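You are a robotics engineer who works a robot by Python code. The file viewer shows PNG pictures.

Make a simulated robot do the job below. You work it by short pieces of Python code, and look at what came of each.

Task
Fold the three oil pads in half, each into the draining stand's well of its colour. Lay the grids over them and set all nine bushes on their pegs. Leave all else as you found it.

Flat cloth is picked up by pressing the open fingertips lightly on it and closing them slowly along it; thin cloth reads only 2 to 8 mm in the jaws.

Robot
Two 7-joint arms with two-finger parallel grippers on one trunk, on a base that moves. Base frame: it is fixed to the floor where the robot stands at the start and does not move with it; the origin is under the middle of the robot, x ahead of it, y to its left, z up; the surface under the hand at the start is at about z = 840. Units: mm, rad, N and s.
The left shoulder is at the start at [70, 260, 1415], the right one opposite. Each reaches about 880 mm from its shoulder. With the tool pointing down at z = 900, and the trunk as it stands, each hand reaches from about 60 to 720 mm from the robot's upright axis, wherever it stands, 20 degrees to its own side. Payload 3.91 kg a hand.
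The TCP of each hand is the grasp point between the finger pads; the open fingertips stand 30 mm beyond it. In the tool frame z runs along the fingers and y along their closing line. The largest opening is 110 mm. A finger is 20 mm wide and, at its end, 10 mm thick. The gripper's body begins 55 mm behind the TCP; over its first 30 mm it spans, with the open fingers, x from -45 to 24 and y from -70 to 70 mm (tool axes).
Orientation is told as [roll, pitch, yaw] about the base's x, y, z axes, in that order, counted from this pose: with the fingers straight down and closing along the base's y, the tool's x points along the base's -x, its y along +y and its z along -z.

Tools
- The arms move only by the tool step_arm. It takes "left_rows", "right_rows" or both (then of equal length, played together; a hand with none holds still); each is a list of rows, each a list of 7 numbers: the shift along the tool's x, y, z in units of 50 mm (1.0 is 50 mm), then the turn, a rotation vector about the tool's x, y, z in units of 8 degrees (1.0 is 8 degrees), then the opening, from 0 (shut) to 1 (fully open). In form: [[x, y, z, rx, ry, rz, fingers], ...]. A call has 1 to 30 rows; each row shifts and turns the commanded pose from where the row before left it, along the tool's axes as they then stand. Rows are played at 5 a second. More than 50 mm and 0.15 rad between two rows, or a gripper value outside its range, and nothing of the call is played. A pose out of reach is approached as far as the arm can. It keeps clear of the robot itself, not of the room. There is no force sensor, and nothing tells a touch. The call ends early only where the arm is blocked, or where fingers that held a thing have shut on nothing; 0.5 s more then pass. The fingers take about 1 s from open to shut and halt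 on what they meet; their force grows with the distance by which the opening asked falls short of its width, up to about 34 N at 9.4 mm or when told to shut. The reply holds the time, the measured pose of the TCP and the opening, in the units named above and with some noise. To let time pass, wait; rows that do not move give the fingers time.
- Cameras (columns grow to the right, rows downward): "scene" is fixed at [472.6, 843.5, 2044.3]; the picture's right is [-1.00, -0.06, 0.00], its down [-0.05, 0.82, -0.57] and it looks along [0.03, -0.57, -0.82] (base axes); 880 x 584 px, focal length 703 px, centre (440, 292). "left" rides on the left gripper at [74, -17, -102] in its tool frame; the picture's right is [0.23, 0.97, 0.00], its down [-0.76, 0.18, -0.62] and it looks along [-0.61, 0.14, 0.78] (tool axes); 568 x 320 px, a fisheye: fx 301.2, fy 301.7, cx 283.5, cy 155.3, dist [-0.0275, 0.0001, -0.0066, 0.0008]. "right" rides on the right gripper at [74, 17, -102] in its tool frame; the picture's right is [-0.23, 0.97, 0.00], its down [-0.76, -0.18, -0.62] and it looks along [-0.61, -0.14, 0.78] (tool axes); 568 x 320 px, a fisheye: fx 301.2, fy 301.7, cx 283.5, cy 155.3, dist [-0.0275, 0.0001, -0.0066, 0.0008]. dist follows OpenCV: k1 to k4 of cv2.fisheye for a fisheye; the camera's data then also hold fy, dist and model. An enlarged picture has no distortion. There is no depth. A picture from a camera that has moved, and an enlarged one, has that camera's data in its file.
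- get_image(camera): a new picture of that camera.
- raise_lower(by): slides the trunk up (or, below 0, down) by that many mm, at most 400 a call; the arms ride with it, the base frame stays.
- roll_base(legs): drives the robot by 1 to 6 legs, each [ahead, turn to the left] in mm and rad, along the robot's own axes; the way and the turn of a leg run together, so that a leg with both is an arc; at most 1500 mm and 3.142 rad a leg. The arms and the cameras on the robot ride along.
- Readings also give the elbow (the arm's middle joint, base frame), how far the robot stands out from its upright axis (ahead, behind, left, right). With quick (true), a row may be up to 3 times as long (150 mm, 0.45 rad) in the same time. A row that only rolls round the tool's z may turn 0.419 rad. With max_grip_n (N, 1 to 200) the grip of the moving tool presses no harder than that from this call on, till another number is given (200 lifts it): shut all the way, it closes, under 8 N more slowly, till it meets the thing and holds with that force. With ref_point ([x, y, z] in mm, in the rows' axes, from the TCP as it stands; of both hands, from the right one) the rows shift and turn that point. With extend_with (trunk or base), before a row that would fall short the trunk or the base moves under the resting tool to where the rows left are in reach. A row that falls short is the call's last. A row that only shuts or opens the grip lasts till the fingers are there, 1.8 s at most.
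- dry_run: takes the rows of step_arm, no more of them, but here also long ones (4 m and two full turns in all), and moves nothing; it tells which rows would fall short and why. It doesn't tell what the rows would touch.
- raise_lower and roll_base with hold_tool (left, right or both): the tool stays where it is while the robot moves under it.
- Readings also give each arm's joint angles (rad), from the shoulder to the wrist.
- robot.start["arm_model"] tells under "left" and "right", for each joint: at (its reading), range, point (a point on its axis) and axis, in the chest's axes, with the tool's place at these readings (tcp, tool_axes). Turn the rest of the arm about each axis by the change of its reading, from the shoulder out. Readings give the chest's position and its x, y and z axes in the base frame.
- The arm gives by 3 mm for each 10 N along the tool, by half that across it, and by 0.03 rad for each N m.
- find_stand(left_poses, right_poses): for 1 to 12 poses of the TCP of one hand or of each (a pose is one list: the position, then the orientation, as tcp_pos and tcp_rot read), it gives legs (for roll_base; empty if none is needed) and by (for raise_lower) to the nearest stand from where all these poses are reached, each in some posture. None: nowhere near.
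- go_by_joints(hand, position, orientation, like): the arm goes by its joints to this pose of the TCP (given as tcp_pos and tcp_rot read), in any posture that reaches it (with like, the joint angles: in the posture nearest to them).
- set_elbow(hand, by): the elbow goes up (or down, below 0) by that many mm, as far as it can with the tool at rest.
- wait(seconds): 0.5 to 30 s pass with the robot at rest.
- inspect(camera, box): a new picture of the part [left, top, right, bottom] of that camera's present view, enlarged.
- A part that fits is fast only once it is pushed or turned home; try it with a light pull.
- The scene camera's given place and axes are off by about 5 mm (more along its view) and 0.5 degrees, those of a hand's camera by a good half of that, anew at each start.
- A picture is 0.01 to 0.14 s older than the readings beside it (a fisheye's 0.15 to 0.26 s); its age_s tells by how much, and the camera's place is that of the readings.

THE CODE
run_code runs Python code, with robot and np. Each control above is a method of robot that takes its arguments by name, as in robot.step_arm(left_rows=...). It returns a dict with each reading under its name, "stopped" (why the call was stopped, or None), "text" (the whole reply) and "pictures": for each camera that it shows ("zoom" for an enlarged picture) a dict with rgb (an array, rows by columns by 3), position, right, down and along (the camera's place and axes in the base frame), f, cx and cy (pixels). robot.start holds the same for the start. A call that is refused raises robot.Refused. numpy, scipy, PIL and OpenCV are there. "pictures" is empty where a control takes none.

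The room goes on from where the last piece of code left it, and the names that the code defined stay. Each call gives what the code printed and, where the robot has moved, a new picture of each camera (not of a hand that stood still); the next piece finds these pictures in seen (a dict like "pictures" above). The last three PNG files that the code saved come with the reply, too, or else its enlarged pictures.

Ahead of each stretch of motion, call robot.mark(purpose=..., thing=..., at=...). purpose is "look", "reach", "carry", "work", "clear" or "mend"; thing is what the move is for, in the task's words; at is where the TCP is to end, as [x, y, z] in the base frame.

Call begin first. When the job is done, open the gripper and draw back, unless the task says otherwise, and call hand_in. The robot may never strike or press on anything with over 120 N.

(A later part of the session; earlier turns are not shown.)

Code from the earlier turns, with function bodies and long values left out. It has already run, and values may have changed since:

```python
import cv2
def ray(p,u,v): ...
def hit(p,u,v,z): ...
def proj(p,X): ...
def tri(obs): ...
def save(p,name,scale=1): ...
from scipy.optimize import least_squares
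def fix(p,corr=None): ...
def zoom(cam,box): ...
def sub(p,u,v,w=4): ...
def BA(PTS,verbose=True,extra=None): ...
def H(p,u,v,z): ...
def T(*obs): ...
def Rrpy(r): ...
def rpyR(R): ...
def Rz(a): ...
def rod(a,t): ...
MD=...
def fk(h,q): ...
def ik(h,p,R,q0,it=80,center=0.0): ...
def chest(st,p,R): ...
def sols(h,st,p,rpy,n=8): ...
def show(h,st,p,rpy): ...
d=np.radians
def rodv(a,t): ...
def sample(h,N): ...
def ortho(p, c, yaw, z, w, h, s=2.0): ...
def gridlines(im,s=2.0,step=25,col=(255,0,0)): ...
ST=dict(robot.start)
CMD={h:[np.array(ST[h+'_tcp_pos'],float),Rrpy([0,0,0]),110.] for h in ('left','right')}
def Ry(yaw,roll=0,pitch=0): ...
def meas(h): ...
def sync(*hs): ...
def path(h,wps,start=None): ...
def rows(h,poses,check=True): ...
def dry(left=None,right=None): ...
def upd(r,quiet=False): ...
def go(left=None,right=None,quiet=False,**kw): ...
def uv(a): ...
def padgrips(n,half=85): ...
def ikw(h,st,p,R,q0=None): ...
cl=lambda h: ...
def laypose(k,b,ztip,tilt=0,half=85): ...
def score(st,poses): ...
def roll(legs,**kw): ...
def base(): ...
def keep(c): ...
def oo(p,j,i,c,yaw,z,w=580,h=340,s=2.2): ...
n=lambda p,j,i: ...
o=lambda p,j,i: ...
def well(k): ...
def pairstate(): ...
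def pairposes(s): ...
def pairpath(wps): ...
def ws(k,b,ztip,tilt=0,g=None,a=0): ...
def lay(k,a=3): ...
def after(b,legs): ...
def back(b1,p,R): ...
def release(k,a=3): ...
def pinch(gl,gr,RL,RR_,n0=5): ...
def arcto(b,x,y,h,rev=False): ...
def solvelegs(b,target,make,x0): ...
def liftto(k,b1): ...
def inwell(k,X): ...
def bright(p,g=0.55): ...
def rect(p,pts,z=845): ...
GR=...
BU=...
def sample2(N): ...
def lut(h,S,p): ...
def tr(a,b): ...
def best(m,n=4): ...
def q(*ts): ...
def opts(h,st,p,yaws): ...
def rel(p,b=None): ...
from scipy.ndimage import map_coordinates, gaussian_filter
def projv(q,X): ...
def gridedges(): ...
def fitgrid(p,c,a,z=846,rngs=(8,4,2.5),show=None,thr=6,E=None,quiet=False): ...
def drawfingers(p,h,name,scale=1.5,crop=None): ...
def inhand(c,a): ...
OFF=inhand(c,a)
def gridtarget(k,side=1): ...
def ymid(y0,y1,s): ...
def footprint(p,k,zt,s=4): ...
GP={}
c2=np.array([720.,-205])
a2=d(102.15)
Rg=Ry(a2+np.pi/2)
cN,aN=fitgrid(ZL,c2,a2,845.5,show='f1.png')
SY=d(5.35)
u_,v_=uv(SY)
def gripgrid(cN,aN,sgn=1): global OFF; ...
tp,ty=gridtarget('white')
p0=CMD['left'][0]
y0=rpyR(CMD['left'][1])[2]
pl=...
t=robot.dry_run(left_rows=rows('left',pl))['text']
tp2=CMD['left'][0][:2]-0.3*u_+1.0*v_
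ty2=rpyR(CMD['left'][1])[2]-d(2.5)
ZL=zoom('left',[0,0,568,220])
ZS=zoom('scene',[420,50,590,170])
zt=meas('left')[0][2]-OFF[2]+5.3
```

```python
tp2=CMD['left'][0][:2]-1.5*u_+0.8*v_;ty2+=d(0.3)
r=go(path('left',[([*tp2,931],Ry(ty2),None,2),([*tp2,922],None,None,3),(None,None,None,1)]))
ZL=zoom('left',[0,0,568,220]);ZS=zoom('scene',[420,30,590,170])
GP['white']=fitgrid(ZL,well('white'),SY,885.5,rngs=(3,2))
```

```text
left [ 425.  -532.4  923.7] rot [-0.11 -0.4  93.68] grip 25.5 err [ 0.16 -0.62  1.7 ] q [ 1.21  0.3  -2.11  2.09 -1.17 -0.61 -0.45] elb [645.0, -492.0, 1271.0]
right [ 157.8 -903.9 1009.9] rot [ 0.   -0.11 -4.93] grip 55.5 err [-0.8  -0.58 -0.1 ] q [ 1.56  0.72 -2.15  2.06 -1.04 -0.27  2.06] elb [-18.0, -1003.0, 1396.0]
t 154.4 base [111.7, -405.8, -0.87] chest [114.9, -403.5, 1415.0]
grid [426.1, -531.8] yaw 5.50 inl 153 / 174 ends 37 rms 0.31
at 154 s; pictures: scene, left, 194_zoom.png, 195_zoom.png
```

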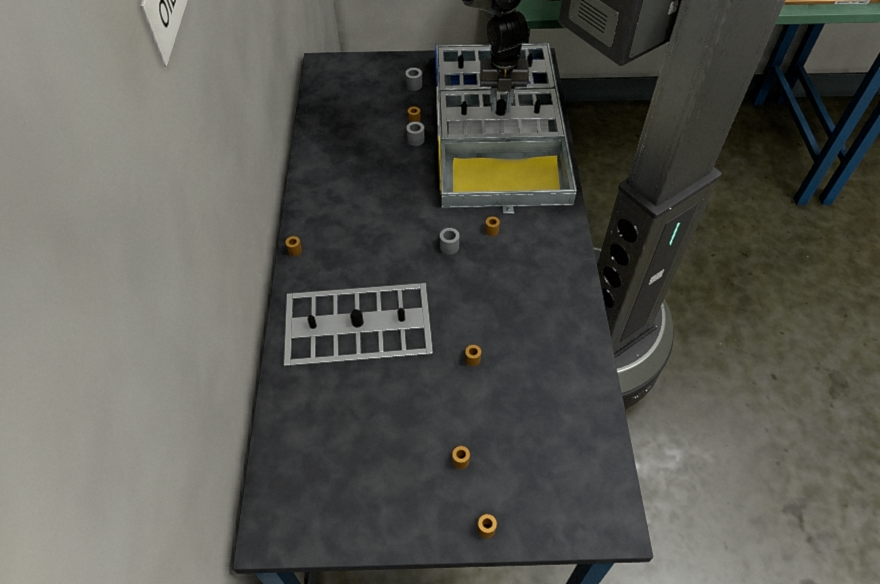

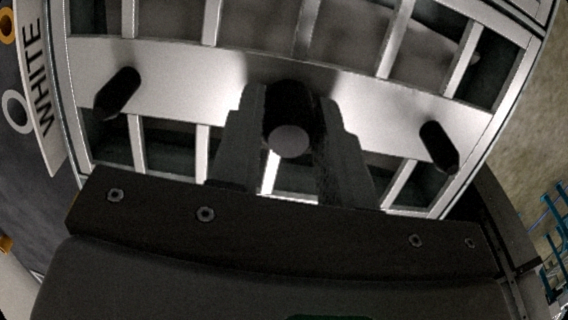

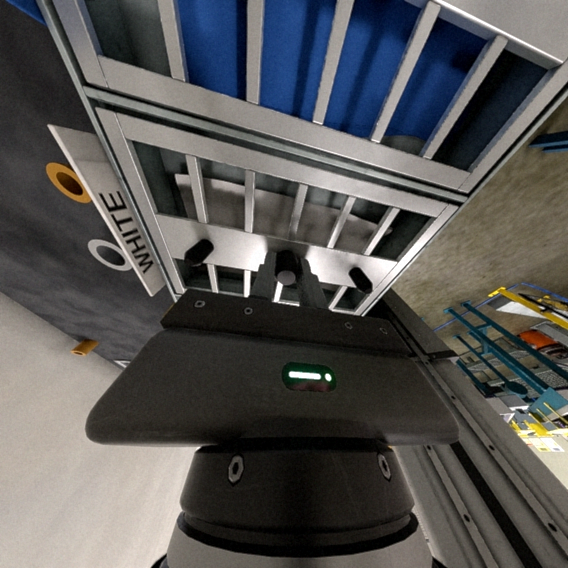

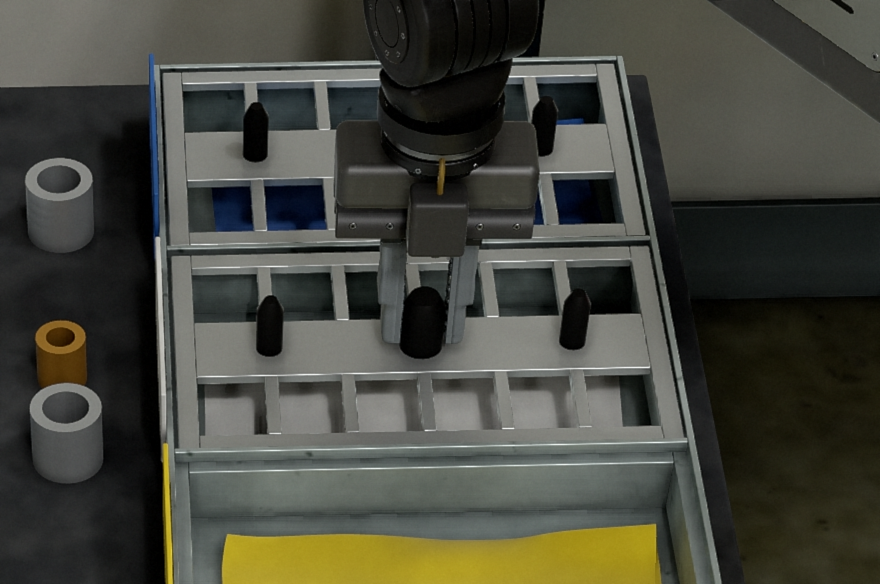

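```python
PEG={k[0].upper()+n:well(k)+a*u_ for k in ('yellow','white','blue') for n,a in (('n',-90),('c',0),('f',90))}
def ikfree(h,st,p):
    # best margin with a free turn about the tool
    m=MD[h];bestq=None
    for q0 in ([1.3,0.2,-2.0,1.5,-1.1,-0.3,0.],[0.6,1.4,-1.6,1.3,-0.6,-0.2,0.],[1.2,-0.1,-2.1,0.8,-1.0,0.1,0.]):
        q0=np.array(q0);pc,_=chest(st,p,np.eye(3));_,R0_,_,_=fk(h,q0);yaw=np.arctan2(pc[1]-260,pc[0]-70)-d(150)
        q_,e,P=ik(h,pc,Ry(yaw),q0,45,0.15);M=np.minimum(q_-m['rg'][:,0],m['rg'][:,1]-q_)[:6];M[3]=min(M[3],q_[3]-0.3)
        s=M.min() if e<1 else -1
        if bestq is None or s>bestq[0]: bestq=(s,q_,yaw+st[2],P)
    return bestq
T2={'g1':(GR[1][0],(883,975)),**{k:(BU[k],(879,970)) for k in ('oA','oB','oC','oD','gA')},**{k:(PEG[k],(924,980)) for k in ('Yn','Yc','Yf','Wn','Wf')}}
for stt in [(-40,-200,-40),(-62,-226,-40),(-50,-190,-42),(-30,-200,-38),(-20,-215,-36)]:
    st_=(stt[0],stt[1],d(stt[2]),1415)
    print(stt,{k:round(float(min(ikfree('left',st_,np.array([*p,z]))[0] for z in zs)),2) for k,(p,zs) in T2.items()})
```

```text
(-40, -200, -40) {'g1': 0.43, 'oA': 0.52, 'oB': 0.82, 'oC': 0.19, 'oD': 0.29, 'gA': 0.34, 'Yn': 0.29, 'Yc': 0.3, 'Yf': 0.31, 'Wn': 0.25, 'Wf': 0.11}
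(-62, -226, -40) {'g1': 0.26, 'oA': 0.62, 'oB': 0.68, 'oC': -1.0, 'oD': 0.3, 'gA': 0.36, 'Yn': 0.29, 'Yc': 0.3, 'Yf': 0.31, 'Wn': 0.28, 'Wf': 0.12}
(-50, -190, -42) {'g1': 0.44, 'oA': 0.53, 'oB': 0.8, 'oC': 0.18, 'oD': 0.3, 'gA': 0.35, 'Yn': 0.29, 'Yc': 0.3, 'Yf': 0.31, 'Wn': 0.27, 'Wf': 0.1}
(-30, -200, -38) {'g1': 0.42, 'oA': 0.5, 'oB': 0.82, 'oC': 0.31, 'oD': 0.29, 'gA': 0.33, 'Yn': 0.29, 'Yc': 0.3, 'Yf': 0.31, 'Wn': 0.2, 'Wf': 0.1}
(-20, -215, -36) {'g1': 0.41, 'oA': 0.5, 'oB': 0.82, 'oC': 0.27, 'oD': 0.28, 'gA': 0.33, 'Yn': 0.28, 'Yc': 0.3, 'Yf': 0.31, 'Wn': 0.19, 'Wf': 0.12}
at 154 s; pictures: none, as the robot has not moved
```

```python
robot.mark(purpose='clear',thing='grid',at=[*map(float,tp2),975])
go(path('left',[([*tp2,923.3],None,55,1)]),quiet=True)
pl=path('left',[([*tp2,962],None,55,3),([*(tp2+[60,10]),985],None,55,4)]);dry(pl)
go(pl,quiet=True)
ZLw=zoom('left',[0,0,568,220]);GP['white']=fitgrid(ZLw,*GP['white'],885.5,rngs=(3,2))
legs=arcto(base(),-30,-210,d(-39),rev=True);print(legs)
robot.mark(purpose='reach',thing='grid',at=[*map(float,GR[1][0]),883])
r=roll(legs);sync()
st_=base();print({k:round(float(min(ikfree('left',st_,np.array([*p,z]))[0] for z in zs)),2) for k,(p,zs) in T2.items()})
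opts('left',st_,[*GR[1][0],883],[99.4,-80.6]);opts('left',st_,[*well('yellow'),923],[95.3,-84.7])
```

```text
every row is in reach
grid [426.9, -531.5] yaw 5.52 inl 225 / 240 ends 60 rms 0.34
[[0, -0.3040310770641419], [-243.93365846587488, 0.49207410326150836]]
left [ 358.8 -260.8  986.1] rot [ -0.52   0.11 104.91] grip 55.5 err [ 0.11 -1.36  1.1 ] q [ 1.38  0.47 -2.08  2.24 -1.2  -0.5  -0.48] elb [550.0, -155.0, 1335.0]
right [ 108.7 -696.3 1011. ] rot [-0.29 -0.11  5.79] grip 55.5 err [-0.73 -1.12  1.  ] q [ 1.56  0.72 -2.15  2.06 -1.04 -0.28  2.06] elb [-45.0, -828.0, 1396.0]
t 160.3 base [-25.0, -214.1, -0.681] chest [-26.8, -211.9, 1415.2]
[]
{'g1': 0.44, 'oA': 0.51, 'oB': 0.82, 'oC': 0.17, 'oD': 0.28, 'gA': 0.34, 'Yn': 0.29, 'Yc': 0.3, 'Yf': 0.31, 'Wn': 0.25, 'Wf': 0.16}
left [698.  82. 883.] 99.4 [0.99, 1.13, -1.83, 0.94, -0.77, 0.23, -2.36] e 0 mg 0.64 elb [ 518.  106. 1304.]
left [698.  82. 883.] -80.6 [0.83, 1.12, -1.49, 0.88, -0.91, 0.13, 0.63] e 0 mg 0.56 elb [ 508.  112. 1288.]
left [ 409. -354.  923.] 95.3 [1.23, 0.39, -1.9, 1.72, -1.15, -0.38, -1.06] e 0 mg 0.31 elb [ 527. -174. 1284.]
left [ 409. -354.  923.] -84.7 [1.2, 0.4, -1.86, 1.72, -1.19, -0.4, 2.06] e 0 mg 0.28 elb [ 525. -169. 1276.]
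at 160 s; pictures: scene, right, left, 200_zoom.png
```

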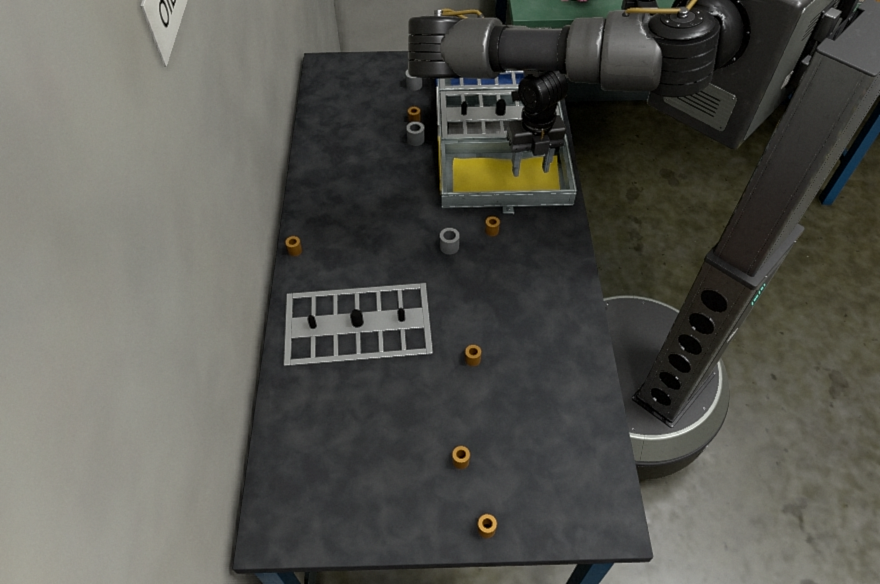

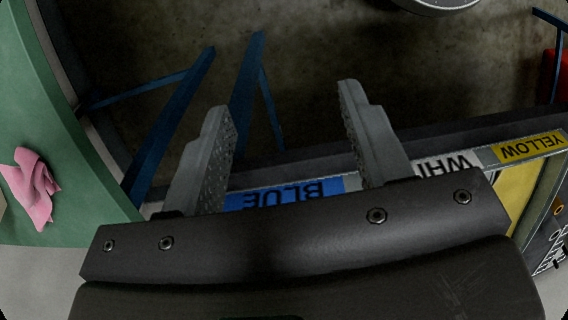

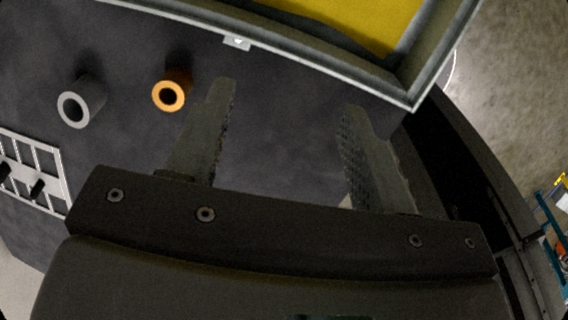

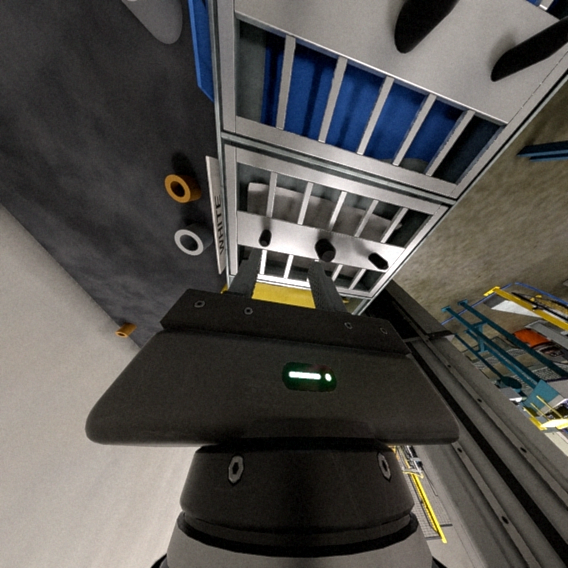

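```python
c1=np.array([699.,82]);a1=d(9.4);Rg=Ry(a1+np.pi/2);p0=CMD['left'][0]
pl=path('left',[([*(p0[:2]*.5+c1*.5+[20,-20]),975],Ry(d(102)),55,7),([*(p0[:2]*.03+c1*.97),955],Rg,55,7),([*c1,935],Rg,55,3),(None,None,None,2)])
t=robot.dry_run(left_rows=rows('left',pl))['text'];print(t);assert 'every row' in t
r=go(pl)
ZL=zoom('left',[60,0,540,220]);ZS=zoom('scene',[275,260,445,385]);fitgrid(ZS,*GR[1]);cN,aN=fitgrid(ZL,c1,a1,845.5,show='f1.png')
```

```text
every row is in reach
left [699.8  81.1 935.3] rot [-0.11  0.   99.41] grip 55.5 err [ 0.8 -0.9  0.3] q [ 1.3   1.22 -2.15  1.13 -0.76  0.23 -2.25] elb [522.0, 122.0, 1358.0]
right [ 109.3 -697.9 1010. ] rot [-0.17 -0.11  5.9 ] grip 55.5 err [ 0.6 -1.6 -1. ] q [ 1.56  0.72 -2.15  2.06 -1.04 -0.28  2.06] elb [-44.0, -828.0, 1396.0]
t 164.2 base [-25.0, -214.1, -0.681] chest [-26.1, -214.1, 1415.1]
grid [698.3, 82.4] yaw 9.38 inl 163 / 180 ends 66 rms 0.36
grid [701.4, 80.7] yaw 9.20 inl 222 / 241 ends 66 rms 0.27
at 164 s; pictures: scene, left, f1.png
```

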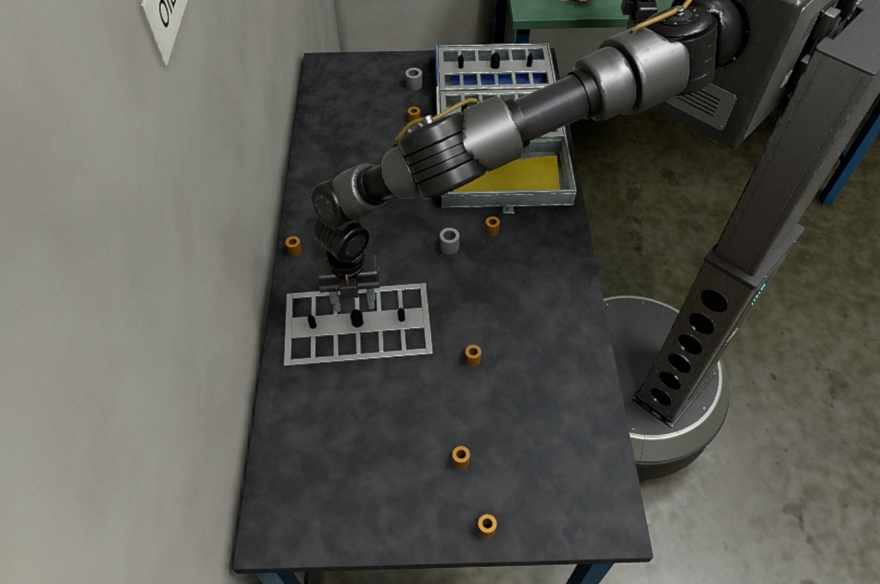

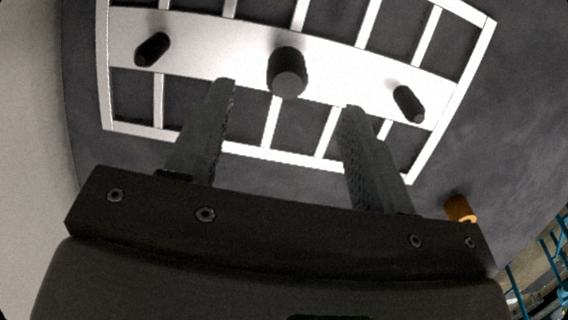

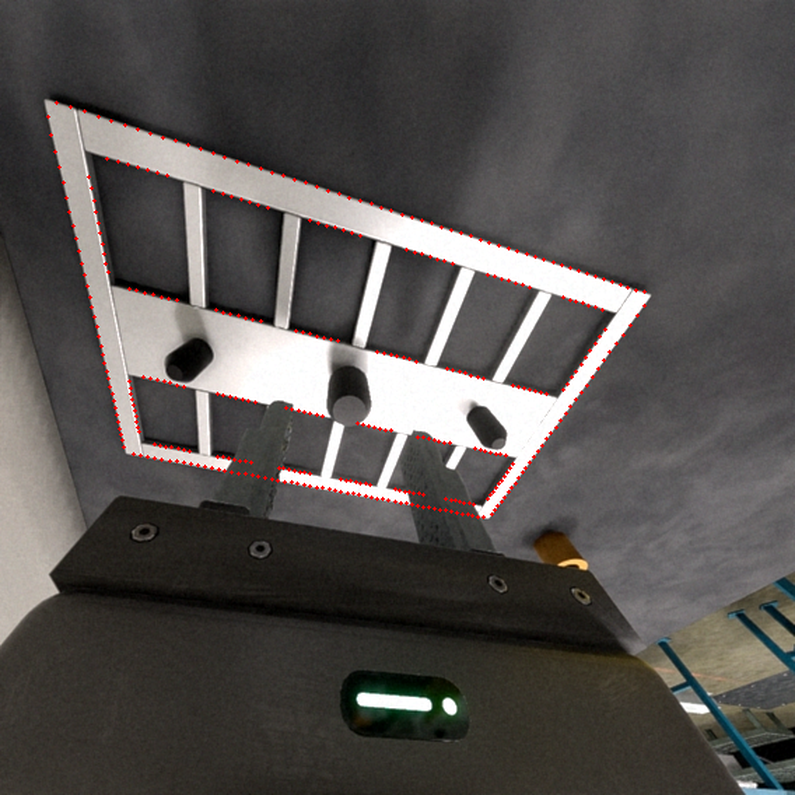

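```python
gripgrid(cN-[0.5,0],aN)
tp,ty=gridtarget('yellow');p0=CMD['left'][0];y0=rpyR(CMD['left'][1])[2]
pl=path('left',[([*p0[:2],935],None,None,4),([*(p0[:2]*.88+tp*.12),976],Ry(ymid(y0,ty,.12)),None,4),([*(p0[:2]*.02+tp*.98),974],Ry(ymid(y0,ty,.97)),None,15),([*tp,937],Ry(ty),None,5),(None,None,None,2)])
t=robot.dry_run(left_rows=rows('left',pl))['text'];print(t)
assert 'every row' in t
robot.mark(purpose='carry',thing='grid',at=[*map(float,tp),923])
r=go(pl)
ZL=zoom('left',[0,0,568,220]);ZS=zoom('scene',[420,100,600,220])
zt=meas('left')[0][2]-OFF[2]+5.3
save(footprint(ZL,'yellow',zt),'a.png');save(footprint(ZS,'yellow',zt),'b.png')
```

```text
grid [700.3, 80.3] yaw 9.16 inl 139 / 170 ends 30 rms 0.31
left [700.4  80.6 882.7] rot [ 0.11  0.   99.01] grip 25.5 err [-0.48 -0.13 -0.3 ] q [ 1.13  1.11 -2.14  0.97 -0.62  0.31 -2.23] elb [527.0, 94.0, 1317.0]
right [ 109.5 -697.8 1010. ] rot [-0.17 -0.11  5.9 ] grip 55.5 err [ 0.8 -1.5 -1. ] q [ 1.56  0.72 -2.15  2.06 -1.04 -0.28  2.06] elb [-44.0, -828.0, 1396.0]
t 167.2 base [-25.0, -214.1, -0.681] chest [-25.9, -214.0, 1415.1]
grid [701.5, 80.4] yaw 9.24 inl 160 / 162 ends 49 rms 0.22
[-0.3 -1. ] 0.23139050481140364 42.700000000000045
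every row is in reach
left [ 408.6 -354.2  936.9] rot [ 0.11 -0.11 95.28] grip 25.5 err [ 0.53 -0.66 -0.1 ] q [ 1.29  0.39 -1.97  1.78 -1.12 -0.35 -1.  ] elb [532.0, -182.0, 1305.0]
right [ 109.5 -698.2 1009.8] rot [-0.17 -0.11  5.9 ] grip 55.5 err [ 0.8 -1.9 -1.2] q [ 1.56  0.72 -2.15  2.06 -1.04 -0.28  2.06] elb [-44.0, -828.0, 1396.0]
t 173.3 base [-25.0, -214.1, -0.681] chest [-25.7, -214.5, 1415.3]
grid [409.9, -354.0] yaw 5.48 inl 166 / 184 ends 62 rms 0.30
   rel [0.7, -0.3] dyaw 0.13
grid [408.1, -351.1] yaw 5.64 inl 152 / 160 ends 53 rms 0.41
   rel [-0.7, 2.8] dyaw 0.29
at 173 s; pictures: scene, left, a.png, b.png
```

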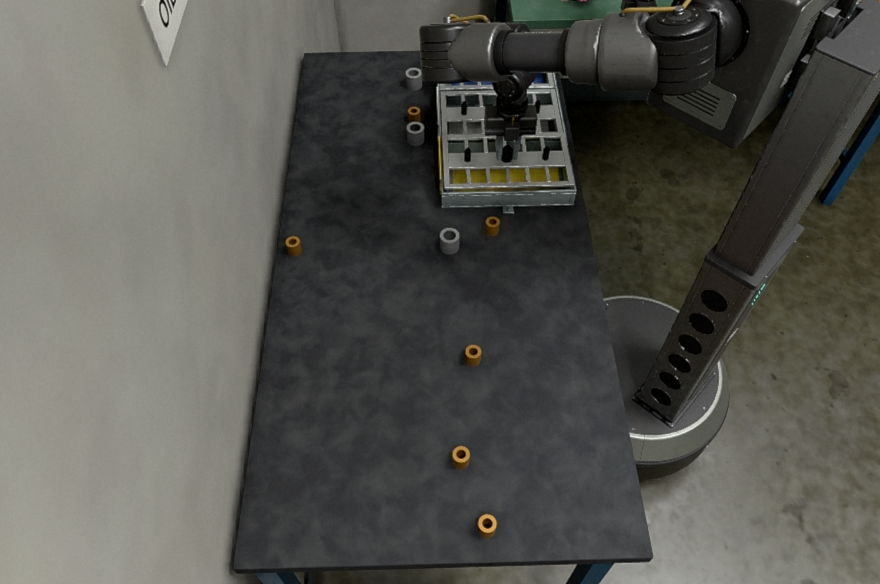

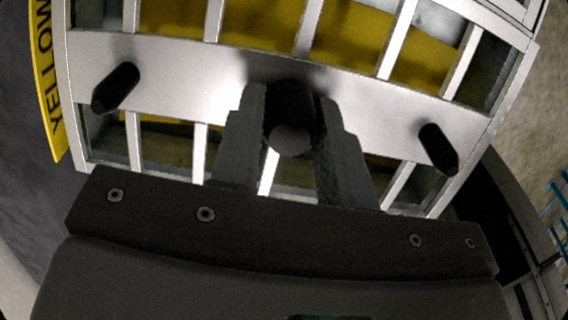

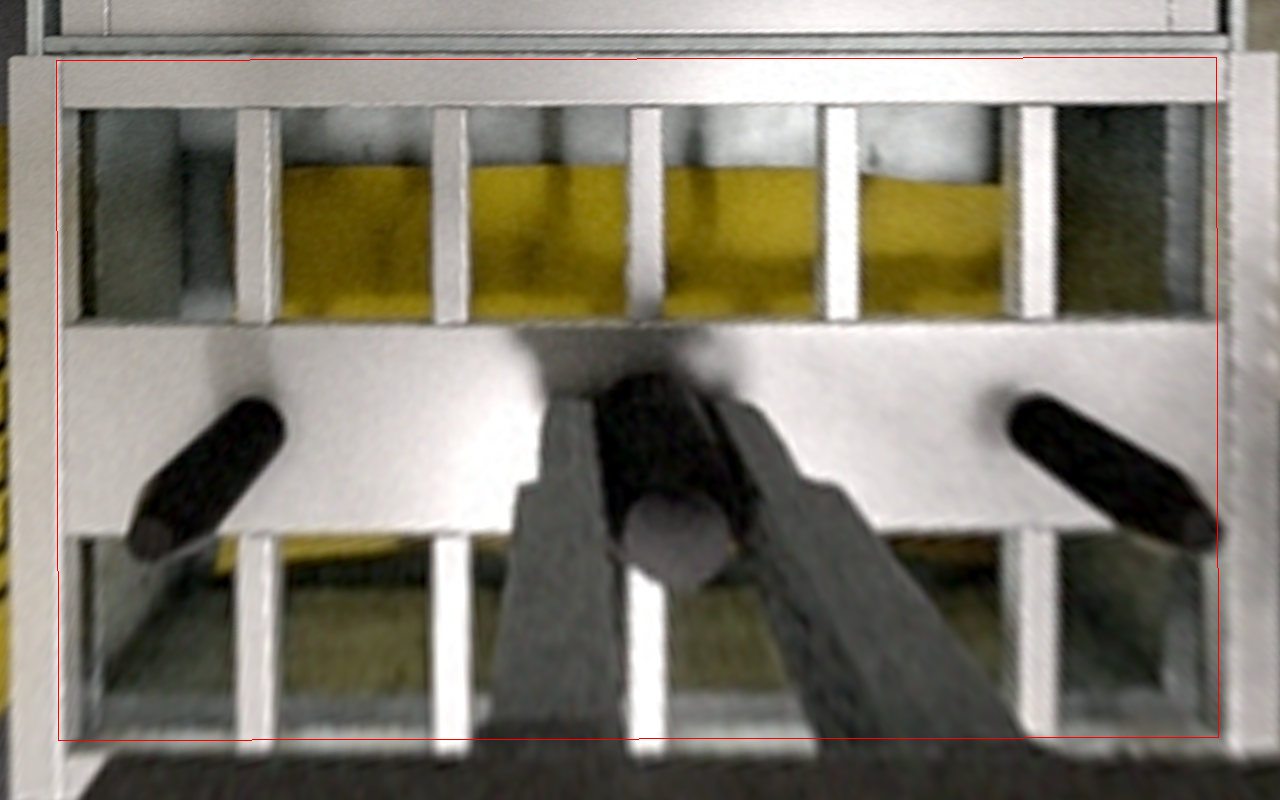

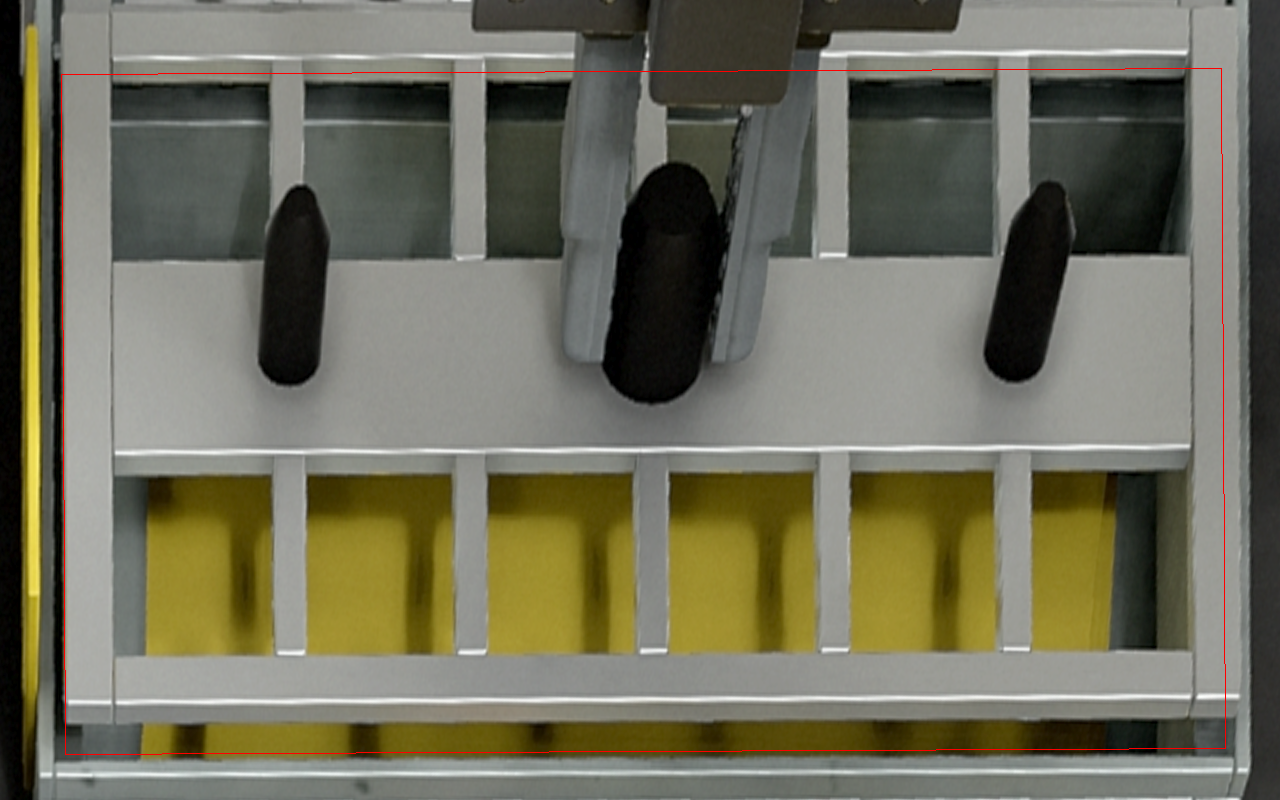

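```python
tp2=CMD['left'][0][:2]+0.3*u_+0.2*v_
r=go(path('left',[([*tp2,921.5],None,None,4),(None,None,None,1)]))
ZL=zoom('left',[0,0,568,220]);ZS=zoom('scene',[420,80,600,220])
GP['yellow']=fitgrid(ZL,well('yellow'),SY,885.5,rngs=(3,2))
```

```text
left [ 408.5 -353.8  922.8] rot [ 0.11  0.   95.28] grip 25.5 err [ 0.15 -0.49  1.3 ] q [ 1.27  0.38 -1.98  1.74 -1.1  -0.36 -1.04] elb [529.0, -182.0, 1295.0]
right [ 109.4 -698.1 1009.9] rot [-0.17 -0.11  5.9 ] grip 55.5 err [ 0.7 -1.8 -1.1] q [ 1.56  0.72 -2.15  2.06 -1.04 -0.28  2.06] elb [-44.0, -828.0, 1396.0]
t 174.4 base [-25.0, -214.1, -0.681] chest [-25.9, -214.4, 1415.4]
grid [409.5, -353.9] yaw 5.55 inl 161 / 184 ends 47 rms 0.25
at 174 s; pictures: scene, left, 218_zoom.png, 219_zoom.png
```

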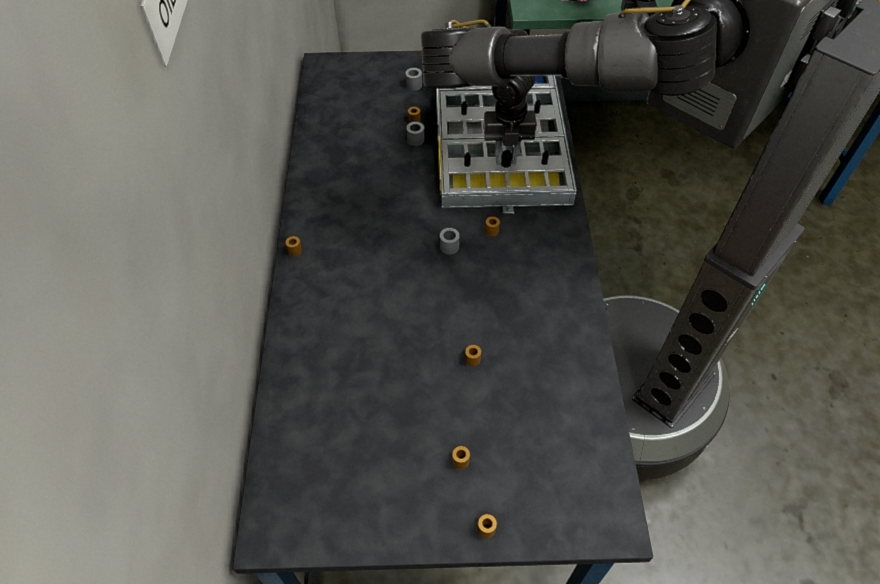

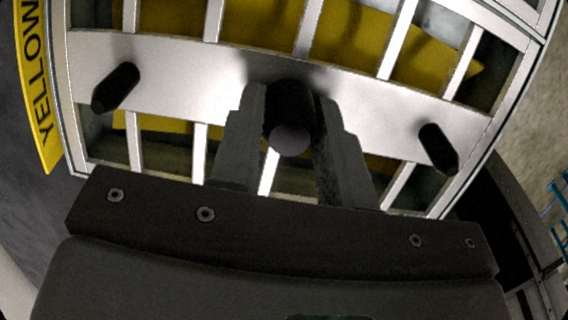

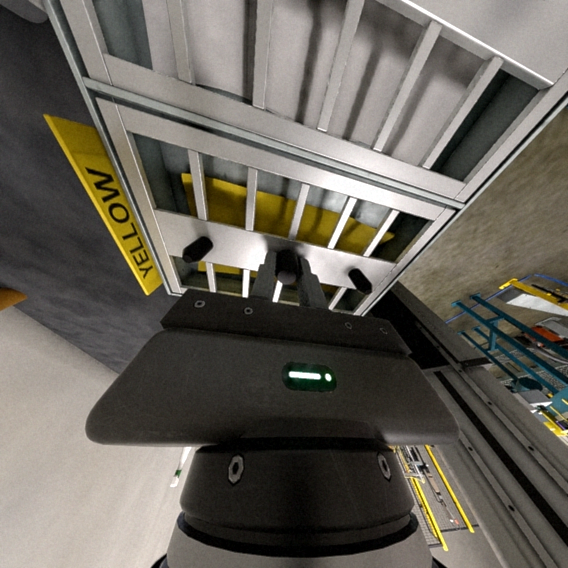

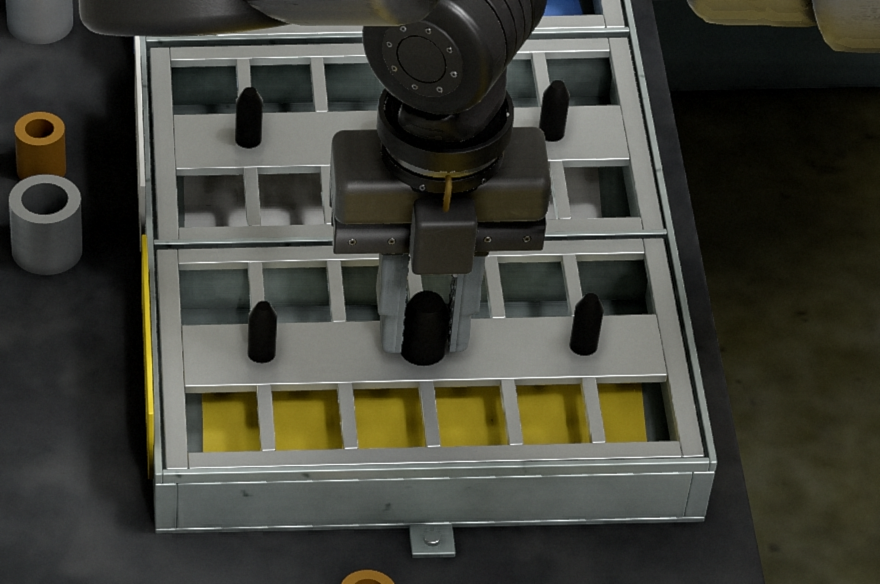

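```python
def fitring(p,c,z,ro,ri,rngs=(7,3,1.5),show=None,quiet=False):
    q_=fix(p);g=gaussian_filter(p['rgb'].astype(float).max(2),0.7);hh,ww=g.shape;c=np.array(c,float)
    th=np.arange(0,2*np.pi,np.pi/36);N0=np.c_[np.cos(th),np.sin(th)]
    def prof(P,N,t):
        X=P[:,None]+t[None,:,None]*N[:,None];U=projv(q_,np.concatenate([X,np.full(X.shape[:2]+(1,),float(z))],-1));return map_coordinates(g,[U[...,1],U[...,0]],order=1,mode='nearest')
    bs=None
    for dx in np.arange(-rngs[0],rngs[0]+.1,1):
        for dy in np.arange(-rngs[0],rngs[0]+.1,1):
            I=prof(c+[dx,dy]+0*N0,N0,np.array([ri-1.3,ri+1.3,ro-1.3,ro+1.3]));s=np.sqrt(np.abs(I[:,1]-I[:,0])).sum()+np.sqrt(np.abs(I[:,2]-I[:,3])).sum()
            if bs is None or s>bs[0]: bs=(s,c+[dx,dy])
    x=np.r_[bs[1],ro,ri]
    for rg in rngs[1:]:
        P=np.vstack([x[:2]+x[2]*N0,x[:2]+x[3]*N0]);N=np.vstack([N0,-N0]);t=np.arange(-rg,rg+.01,.1);I=prof(P,N,t);D=np.abs(I[:,6:]-I[:,:-6]);k=D.argmax(1)
        ok=(D.max(1)>4)&(k>0)&(k<D.shape[1]-1);Q=(P+t[3:-3][k][:,None]*N)[ok];w=np.r_[np.zeros(len(th),int),np.ones(len(th),int)][ok]
        f=lambda x:np.linalg.norm(Q-x[:2],axis=1)-x[2:][w]
        x=least_squares(f,x,loss='cauchy',f_scale=0.3).x
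    n=int((np.abs(f(x))<0.4).sum())
    if not quiet: print('ring',np.round(x,1).tolist(),'inl',n)
    if show:
        im=bright(p,0.8).copy()
        for r_ in x[2:]:
            for U in projv(q_,np.c_[x[:2]+r_*N0,np.full(len(th),z)]): cv2.circle(im,tuple(np.round(U).astype(int).tolist()),1,(255,0,0),-1)
        save(im,show)
    return x[:2],n
def zoomat(cam,X,half):
    p=robot.get_image(camera=cam)['pictures'][cam];p['cam']=cam;u,v=proj(fix(p),X);hh,ww=p['rgb'].shape[:2]
    return zoom(cam,[max(0,u-half),max(0,v-half),min(ww,u+half),min(hh,v+half)])
SZ={'o':(871,15,8.8,56),'g':(879,21,13.8,68)}
GP={'yellow':(np.array([408.8,-353.9]),d(5.55)),'white':(np.array([425.6,-531.9]),d(5.5)),'blue':(np.array([443.3,-712.6]),d(5.42))}
def peg(n):
    c,a=GP[{'Y':'yellow','W':'white','B':'blue'}[n[0]]];return c+{'n':-90,'c':0,'f':90}[n[1]]*uv(a)[0]
def travel(p1,z1,yaw1,g,zc,speed=36,via=None,up=None):
    """straight up, across at height zc, down to z1"""
    p0=CMD['left'][0];y0=rpyR(CMD['left'][1])[2];p1=np.array(p1,float);L=np.linalg.norm(p1-p0[:2]);e=(p1-p0[:2])/L
    dy=abs((yaw1-y0+np.pi)%(2*np.pi)-np.pi);zu=up or zc-12
    n=int(max(np.ceil(max(L-45,0)/speed*1.15),np.ceil(dy*.85/.135),2));w=[]
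    if zu>p0[2]+3: w.append(([*p0[:2],zu],None,None,int(np.ceil((zu-p0[2])/20))+1))
    w.append(([*(p0[:2]+e*min(30,L*.2)),zc],Ry(ymid(y0,yaw1,min(.1,.13*2/max(dy,.01)))),None,2))
    if via is not None:
        w.append(([*via,zc],Ry(ymid(y0,yaw1,.52)),g,(n+1)//2+1));n=n//2+1
    w.append(([*(p1-e*min(12,L*.1)),zc-3],Ry(ymid(y0,yaw1,.95)),g,n))
    w.append(([*p1,z1],Ry(yaw1),g,int(np.ceil(abs(zc-z1)/18))+2));w.append((None,None,None,1))
    return path('left',w)
def run(pl,quiet=False):
    for i in range(0,len(pl),30):
        t=robot.dry_run(left_rows=rows('left',pl[i:i+30]))['text'];assert 'every row' in t,t
        r=go(pl[i:i+30],quiet=quiet or i+30<len(pl));assert not r['stopped']
def overbush(name,yaw,zc=975,via=None):
    zt,ro,ri,g=SZ[name[0]];c=BU[name]+BIAS
    robot.mark(purpose='reach',thing='bush',at=[*map(float,c),879])
    pl=travel(c,zt+52,d(yaw),g,zc,via=via);print(len(pl),'rows');run(pl)
    return lookbush(name)
def lookbush(name):
    zt,ro,ri,g=SZ[name[0]];c=meas('left')[0][:2]
    Z=zoomat('left',[*c,zt],70);c,n=fitring(Z,c,zt,ro,ri,show='ring.png');print('off',c-meas('left')[0][:2]);return c,n
BIAS=np.array([1.5,-1.])
robot.mark(purpose='clear',thing='grid',at=[*map(float,tp2),975])
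go(path('left',[([*tp2,922.6],None,56,1)]),quiet=True)
cb,n=overbush('gA',110)
```

```text
19 rows
left [ 525.4 -134.   931. ] rot [  0.23  -0.23 109.78] grip 68.2 err [-0.34  0.08  0.  ] q [ 1.26  1.02 -2.02  1.87 -0.92 -0.34 -1.35] elb [545.9, 54.0, 1337.0]
right [ 109.4 -698.  1009.9] rot [-0.17 -0.11  5.9 ] grip 55.5 err [ 0.7 -1.7 -1.1] q [ 1.56  0.72 -2.15  2.06 -1.04 -0.28  2.06] elb [-44.0, -828.0, 1396.0]
t 179.2 base [-25.0, -214.1, -0.681] chest [-26.0, -214.2, 1416.0]
ring [527.4, -133.9, 20.6, 13.5] inl 144
off [2.  0.1]
at 179 s; pictures: scene, left, ring.png
```

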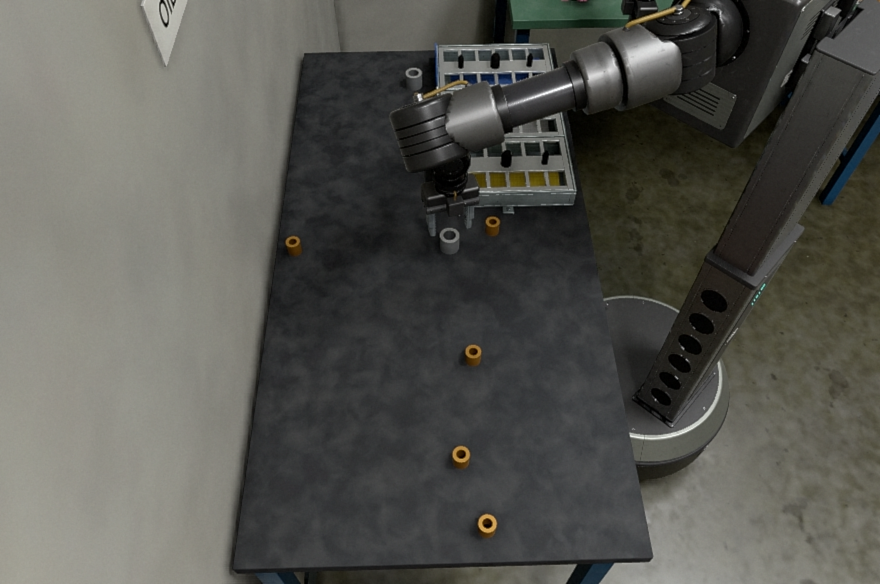

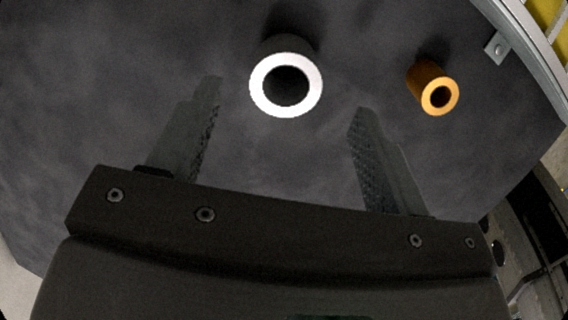

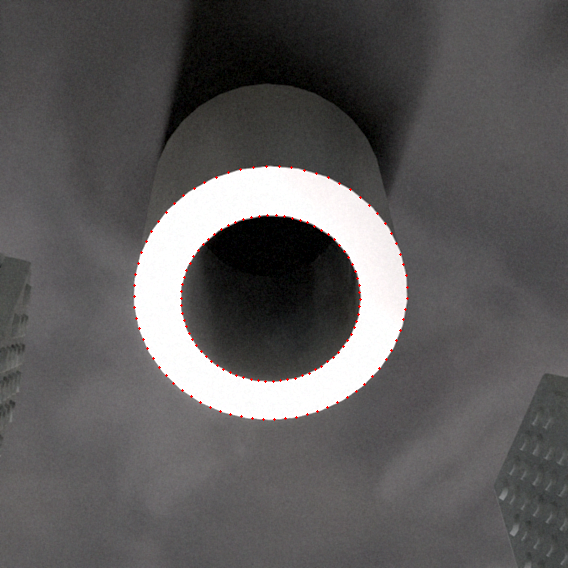

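```python
def gripbush(name,c):
    global BOFF,BZ
    zt,ro,ri,g=SZ[name[0]];sync('left');P,R=meas('left');R=Ry(rpyR(R)[2]);c=np.array(c)-0.5*R[:2,1]*(-1)
    go(path('left',[([*c,zt+32],R,g,2),([*c,880],R,g,3),(None,None,None,1)]),quiet=True)
    Z=zoomat('left',[*c,zt],85);c1,n=fitring(Z,c,zt,ro,ri,show='ring.png')
    assert n>70 and np.linalg.norm(c1-meas('left')[0][:2])<5
    go(path('left',[(None,None,0,1),(None,None,0,1)]),quiet=True)
    Z=zoomat('left',[*c,zt],85);c1,n=fitring(Z,c,zt,ro,ri,show='ring.png')
    P,R=meas('left');BOFF=R[:2,:2].T@(c1-P[:2]);BZ=P[2]-840;print('in hand',BOFF,'z',round(BZ,1),'grip',ST['left_grip_width'])
    assert abs(ST['left_grip_width']-2*ro)<4.5
def pegtarget(pn,yaw):
    return peg(pn)-Ry(yaw)[:2,:2]@np.array([BOFF[0],0])
def overpeg(pn,yaw,zc=985,via=None):
    tp=pegtarget(pn,d(yaw));robot.mark(purpose='carry',thing='bush',at=[*map(float,tp),float(885.5+BZ)])
    pl=travel(tp,929+BZ,d(yaw),0,zc,via=via,up=950);print(len(pl),'rows');run(pl);return lookpeg(pn)
def lookpeg(pn):
    k={'Y':'yellow','W':'white','B':'blue'}[pn[0]];Z=zoom('left',[40,0,540,220]);c,a=fitgrid(Z,*GP[k],885.5,rngs=(4,2.5,1.5))
    pg=c+{'n':-90,'c':0,'f':90}[pn[1]]*uv(a)[0];P,R=meas('left');bb=P+R@np.array([BOFF[0],BOFF[1],BZ])
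    print('peg',pg,'stored',peg(pn),'bush bottom',bb,'diff',pg-bb[:2]);return pg-bb[:2]
SZ['g']=(879,20.6,13.5,68)
gripbush('gA',cb)
dv=overpeg('Yc',100)
Za=zoomat('left',[*peg('Yc'),915],80);Zb=zoomat('scene',[*peg('Yc'),925],45);save(bright(Za,.7),'a.png');save(bright(Zb,.7),'b.png')
```

```text
ring [527.9, -136.2, 20.4, 13.4] inl 143
ring [527.2, -133.1, 21.0, 13.8] inl 136
in hand [-1.  -0.7] z 40.1 grip 40.8
18 rows
left [ 410.2 -355.8  969.2] rot [ -0.11   0.29 100.1 ] grip 40.8 err [ 1.22 -0.88  0.1 ] q [ 1.35  0.4  -1.94  1.85 -1.18 -0.32 -0.86] elb [539.0, -181.0, 1326.0]
right [ 109.4 -698.2 1009.8] rot [-0.17 -0.11  5.9 ] grip 55.5 err [ 0.7 -1.9 -1.2] q [ 1.56  0.72 -2.15  2.06 -1.04 -0.28  2.06] elb [-44.0, -828.0, 1396.0]
t 185.4 base [-25.0, -214.1, -0.681] chest [-25.9, -214.5, 1415.2]
grid [407.8, -355.4] yaw 5.63 inl 135 / 148 ends 33 rms 0.32
peg [ 407.8 -355.4] stored [ 408.8 -353.9] bush bottom [ 410.8 -354.8  929.1] diff [-3.1 -0.5]
at 185 s; pictures: scene, left, ring.png, a.png, b.png
```

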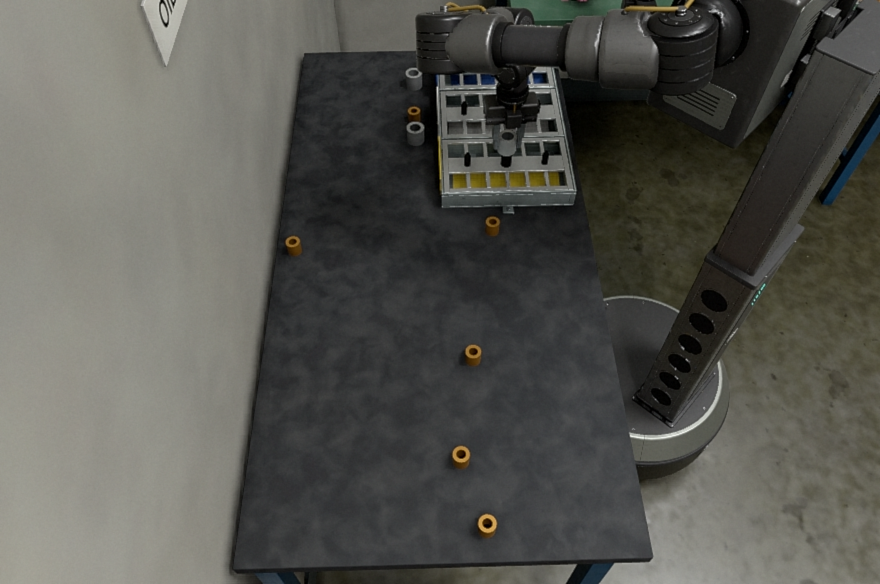

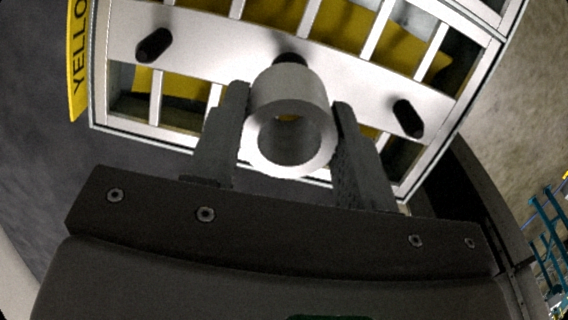

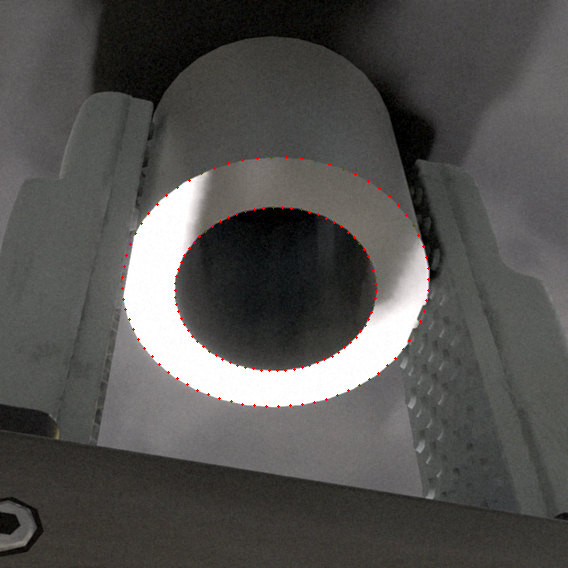

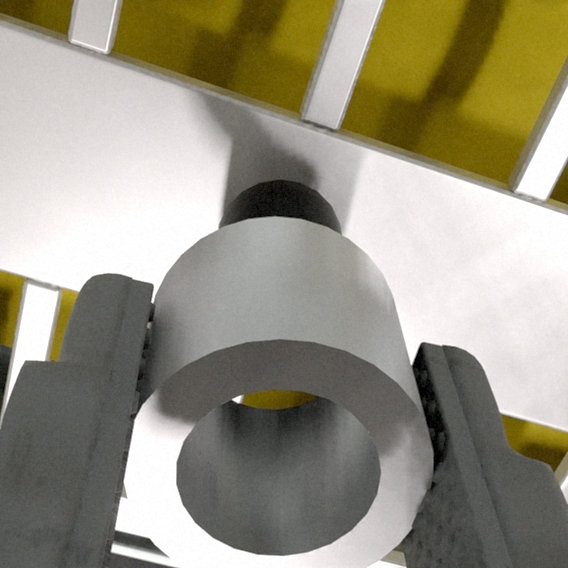

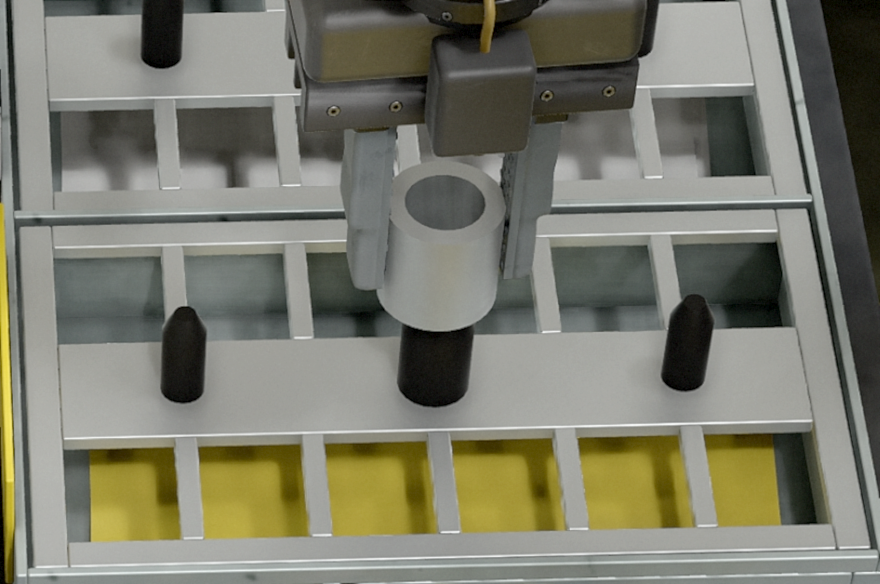

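```python
upd(robot.wait(seconds=0.5))
dv=lookpeg('Yc')
P,R=meas('left');Z=zoomat('left',P,85)
for dz in (-1,0,1): c1,n=fitring(Z,P[:2],P[2]-1.1+dz,20.6,13.5);print(R[:2,:2].T@(c1-P[:2]))
```

```text
left [ 410.4 -355.6  969.4] rot [ -0.11   0.29 100.21] grip 40.8 err [ 1.42 -0.68  0.3 ] q [ 1.35  0.4  -1.94  1.85 -1.18 -0.33 -0.86] elb [539.0, -181.0, 1326.0]
right [ 109.4 -698.2 1009.8] rot [-0.17 -0.11  5.9 ] grip 55.5 err [ 0.7 -1.9 -1.2] q [ 1.56  0.72 -2.15  2.06 -1.04 -0.28  2.06] elb [-45.0, -828.0, 1396.0]
t 185.9 base [-25.0, -214.1, -0.681] chest [-25.9, -214.5, 1415.2]
grid [409.3, -353.7] yaw 5.52 inl 191 / 207 ends 66 rms 0.29
peg [ 409.3 -353.7] stored [ 408.8 -353.9] bush bottom [ 411.  -354.6  929.3] diff [-1.7  0.9]
ring [410.4, -353.8, 21.1, 13.9] inl 120
[-1.8 -0.4]
ring [410.8, -354.5, 20.9, 13.8] inl 120
[-1.1 -0.5]
ring [411.1, -355.1, 20.7, 13.7] inl 119
[-0.4 -0.7]
at 186 s; pictures: scene, 242_zoom.png, 244_zoom.png
```

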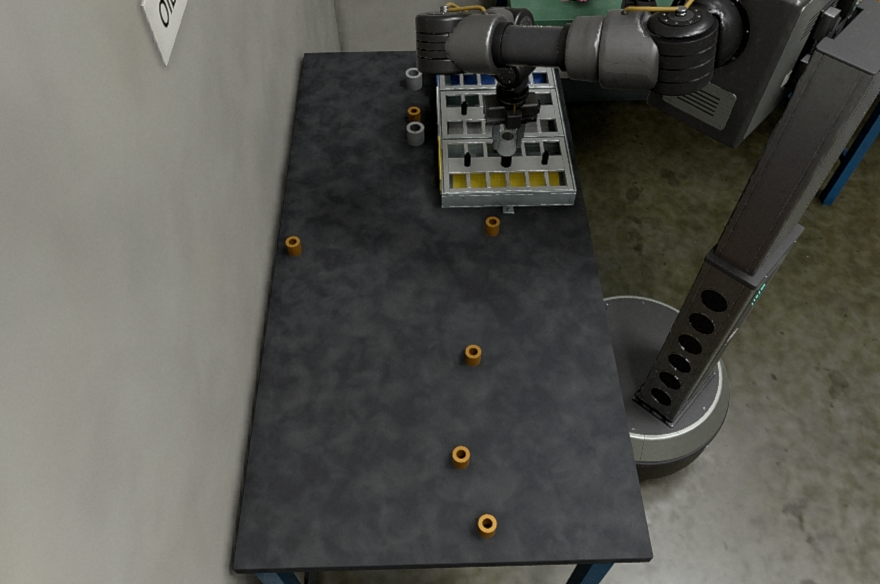

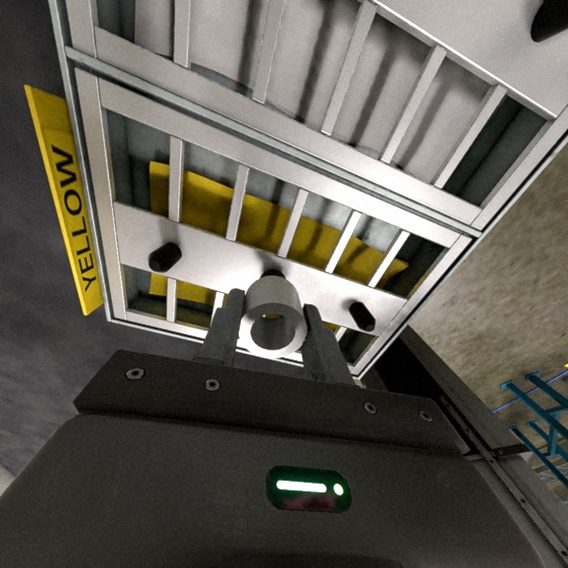

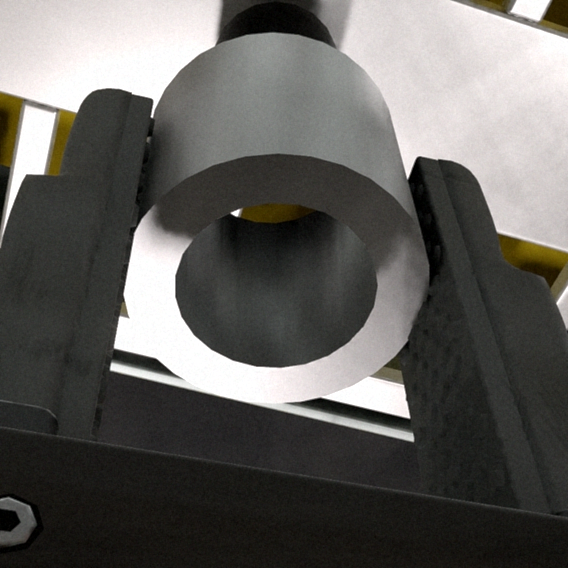

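```python
def insert(dv):
    t=CMD['left'][0][:2]+dv
    r=go(path('left',[([*t,923+BZ],None,None,2),([*t,908+BZ],None,None,3),([*t,884.8+BZ],None,None,4),(None,None,None,1)]),quiet=True)
    P=meas('left')[0];print('bush bottom z',round(P[2]-BZ,1),'err',P-CMD['left'][0],'grip',ST['left_grip_width'],r['stopped']);return P[2]-BZ
zb=insert(np.array([-1.6,1.2]))
Zb=zoomat('scene',[*peg('Yc'),905],45);save(bright(Zb,.7),'b.png')
```

```text
bush bottom z 886.0 err [ 1.7 -1.2  1.2] grip 40.8 None
at 188 s; pictures: scene, left, b.png
```

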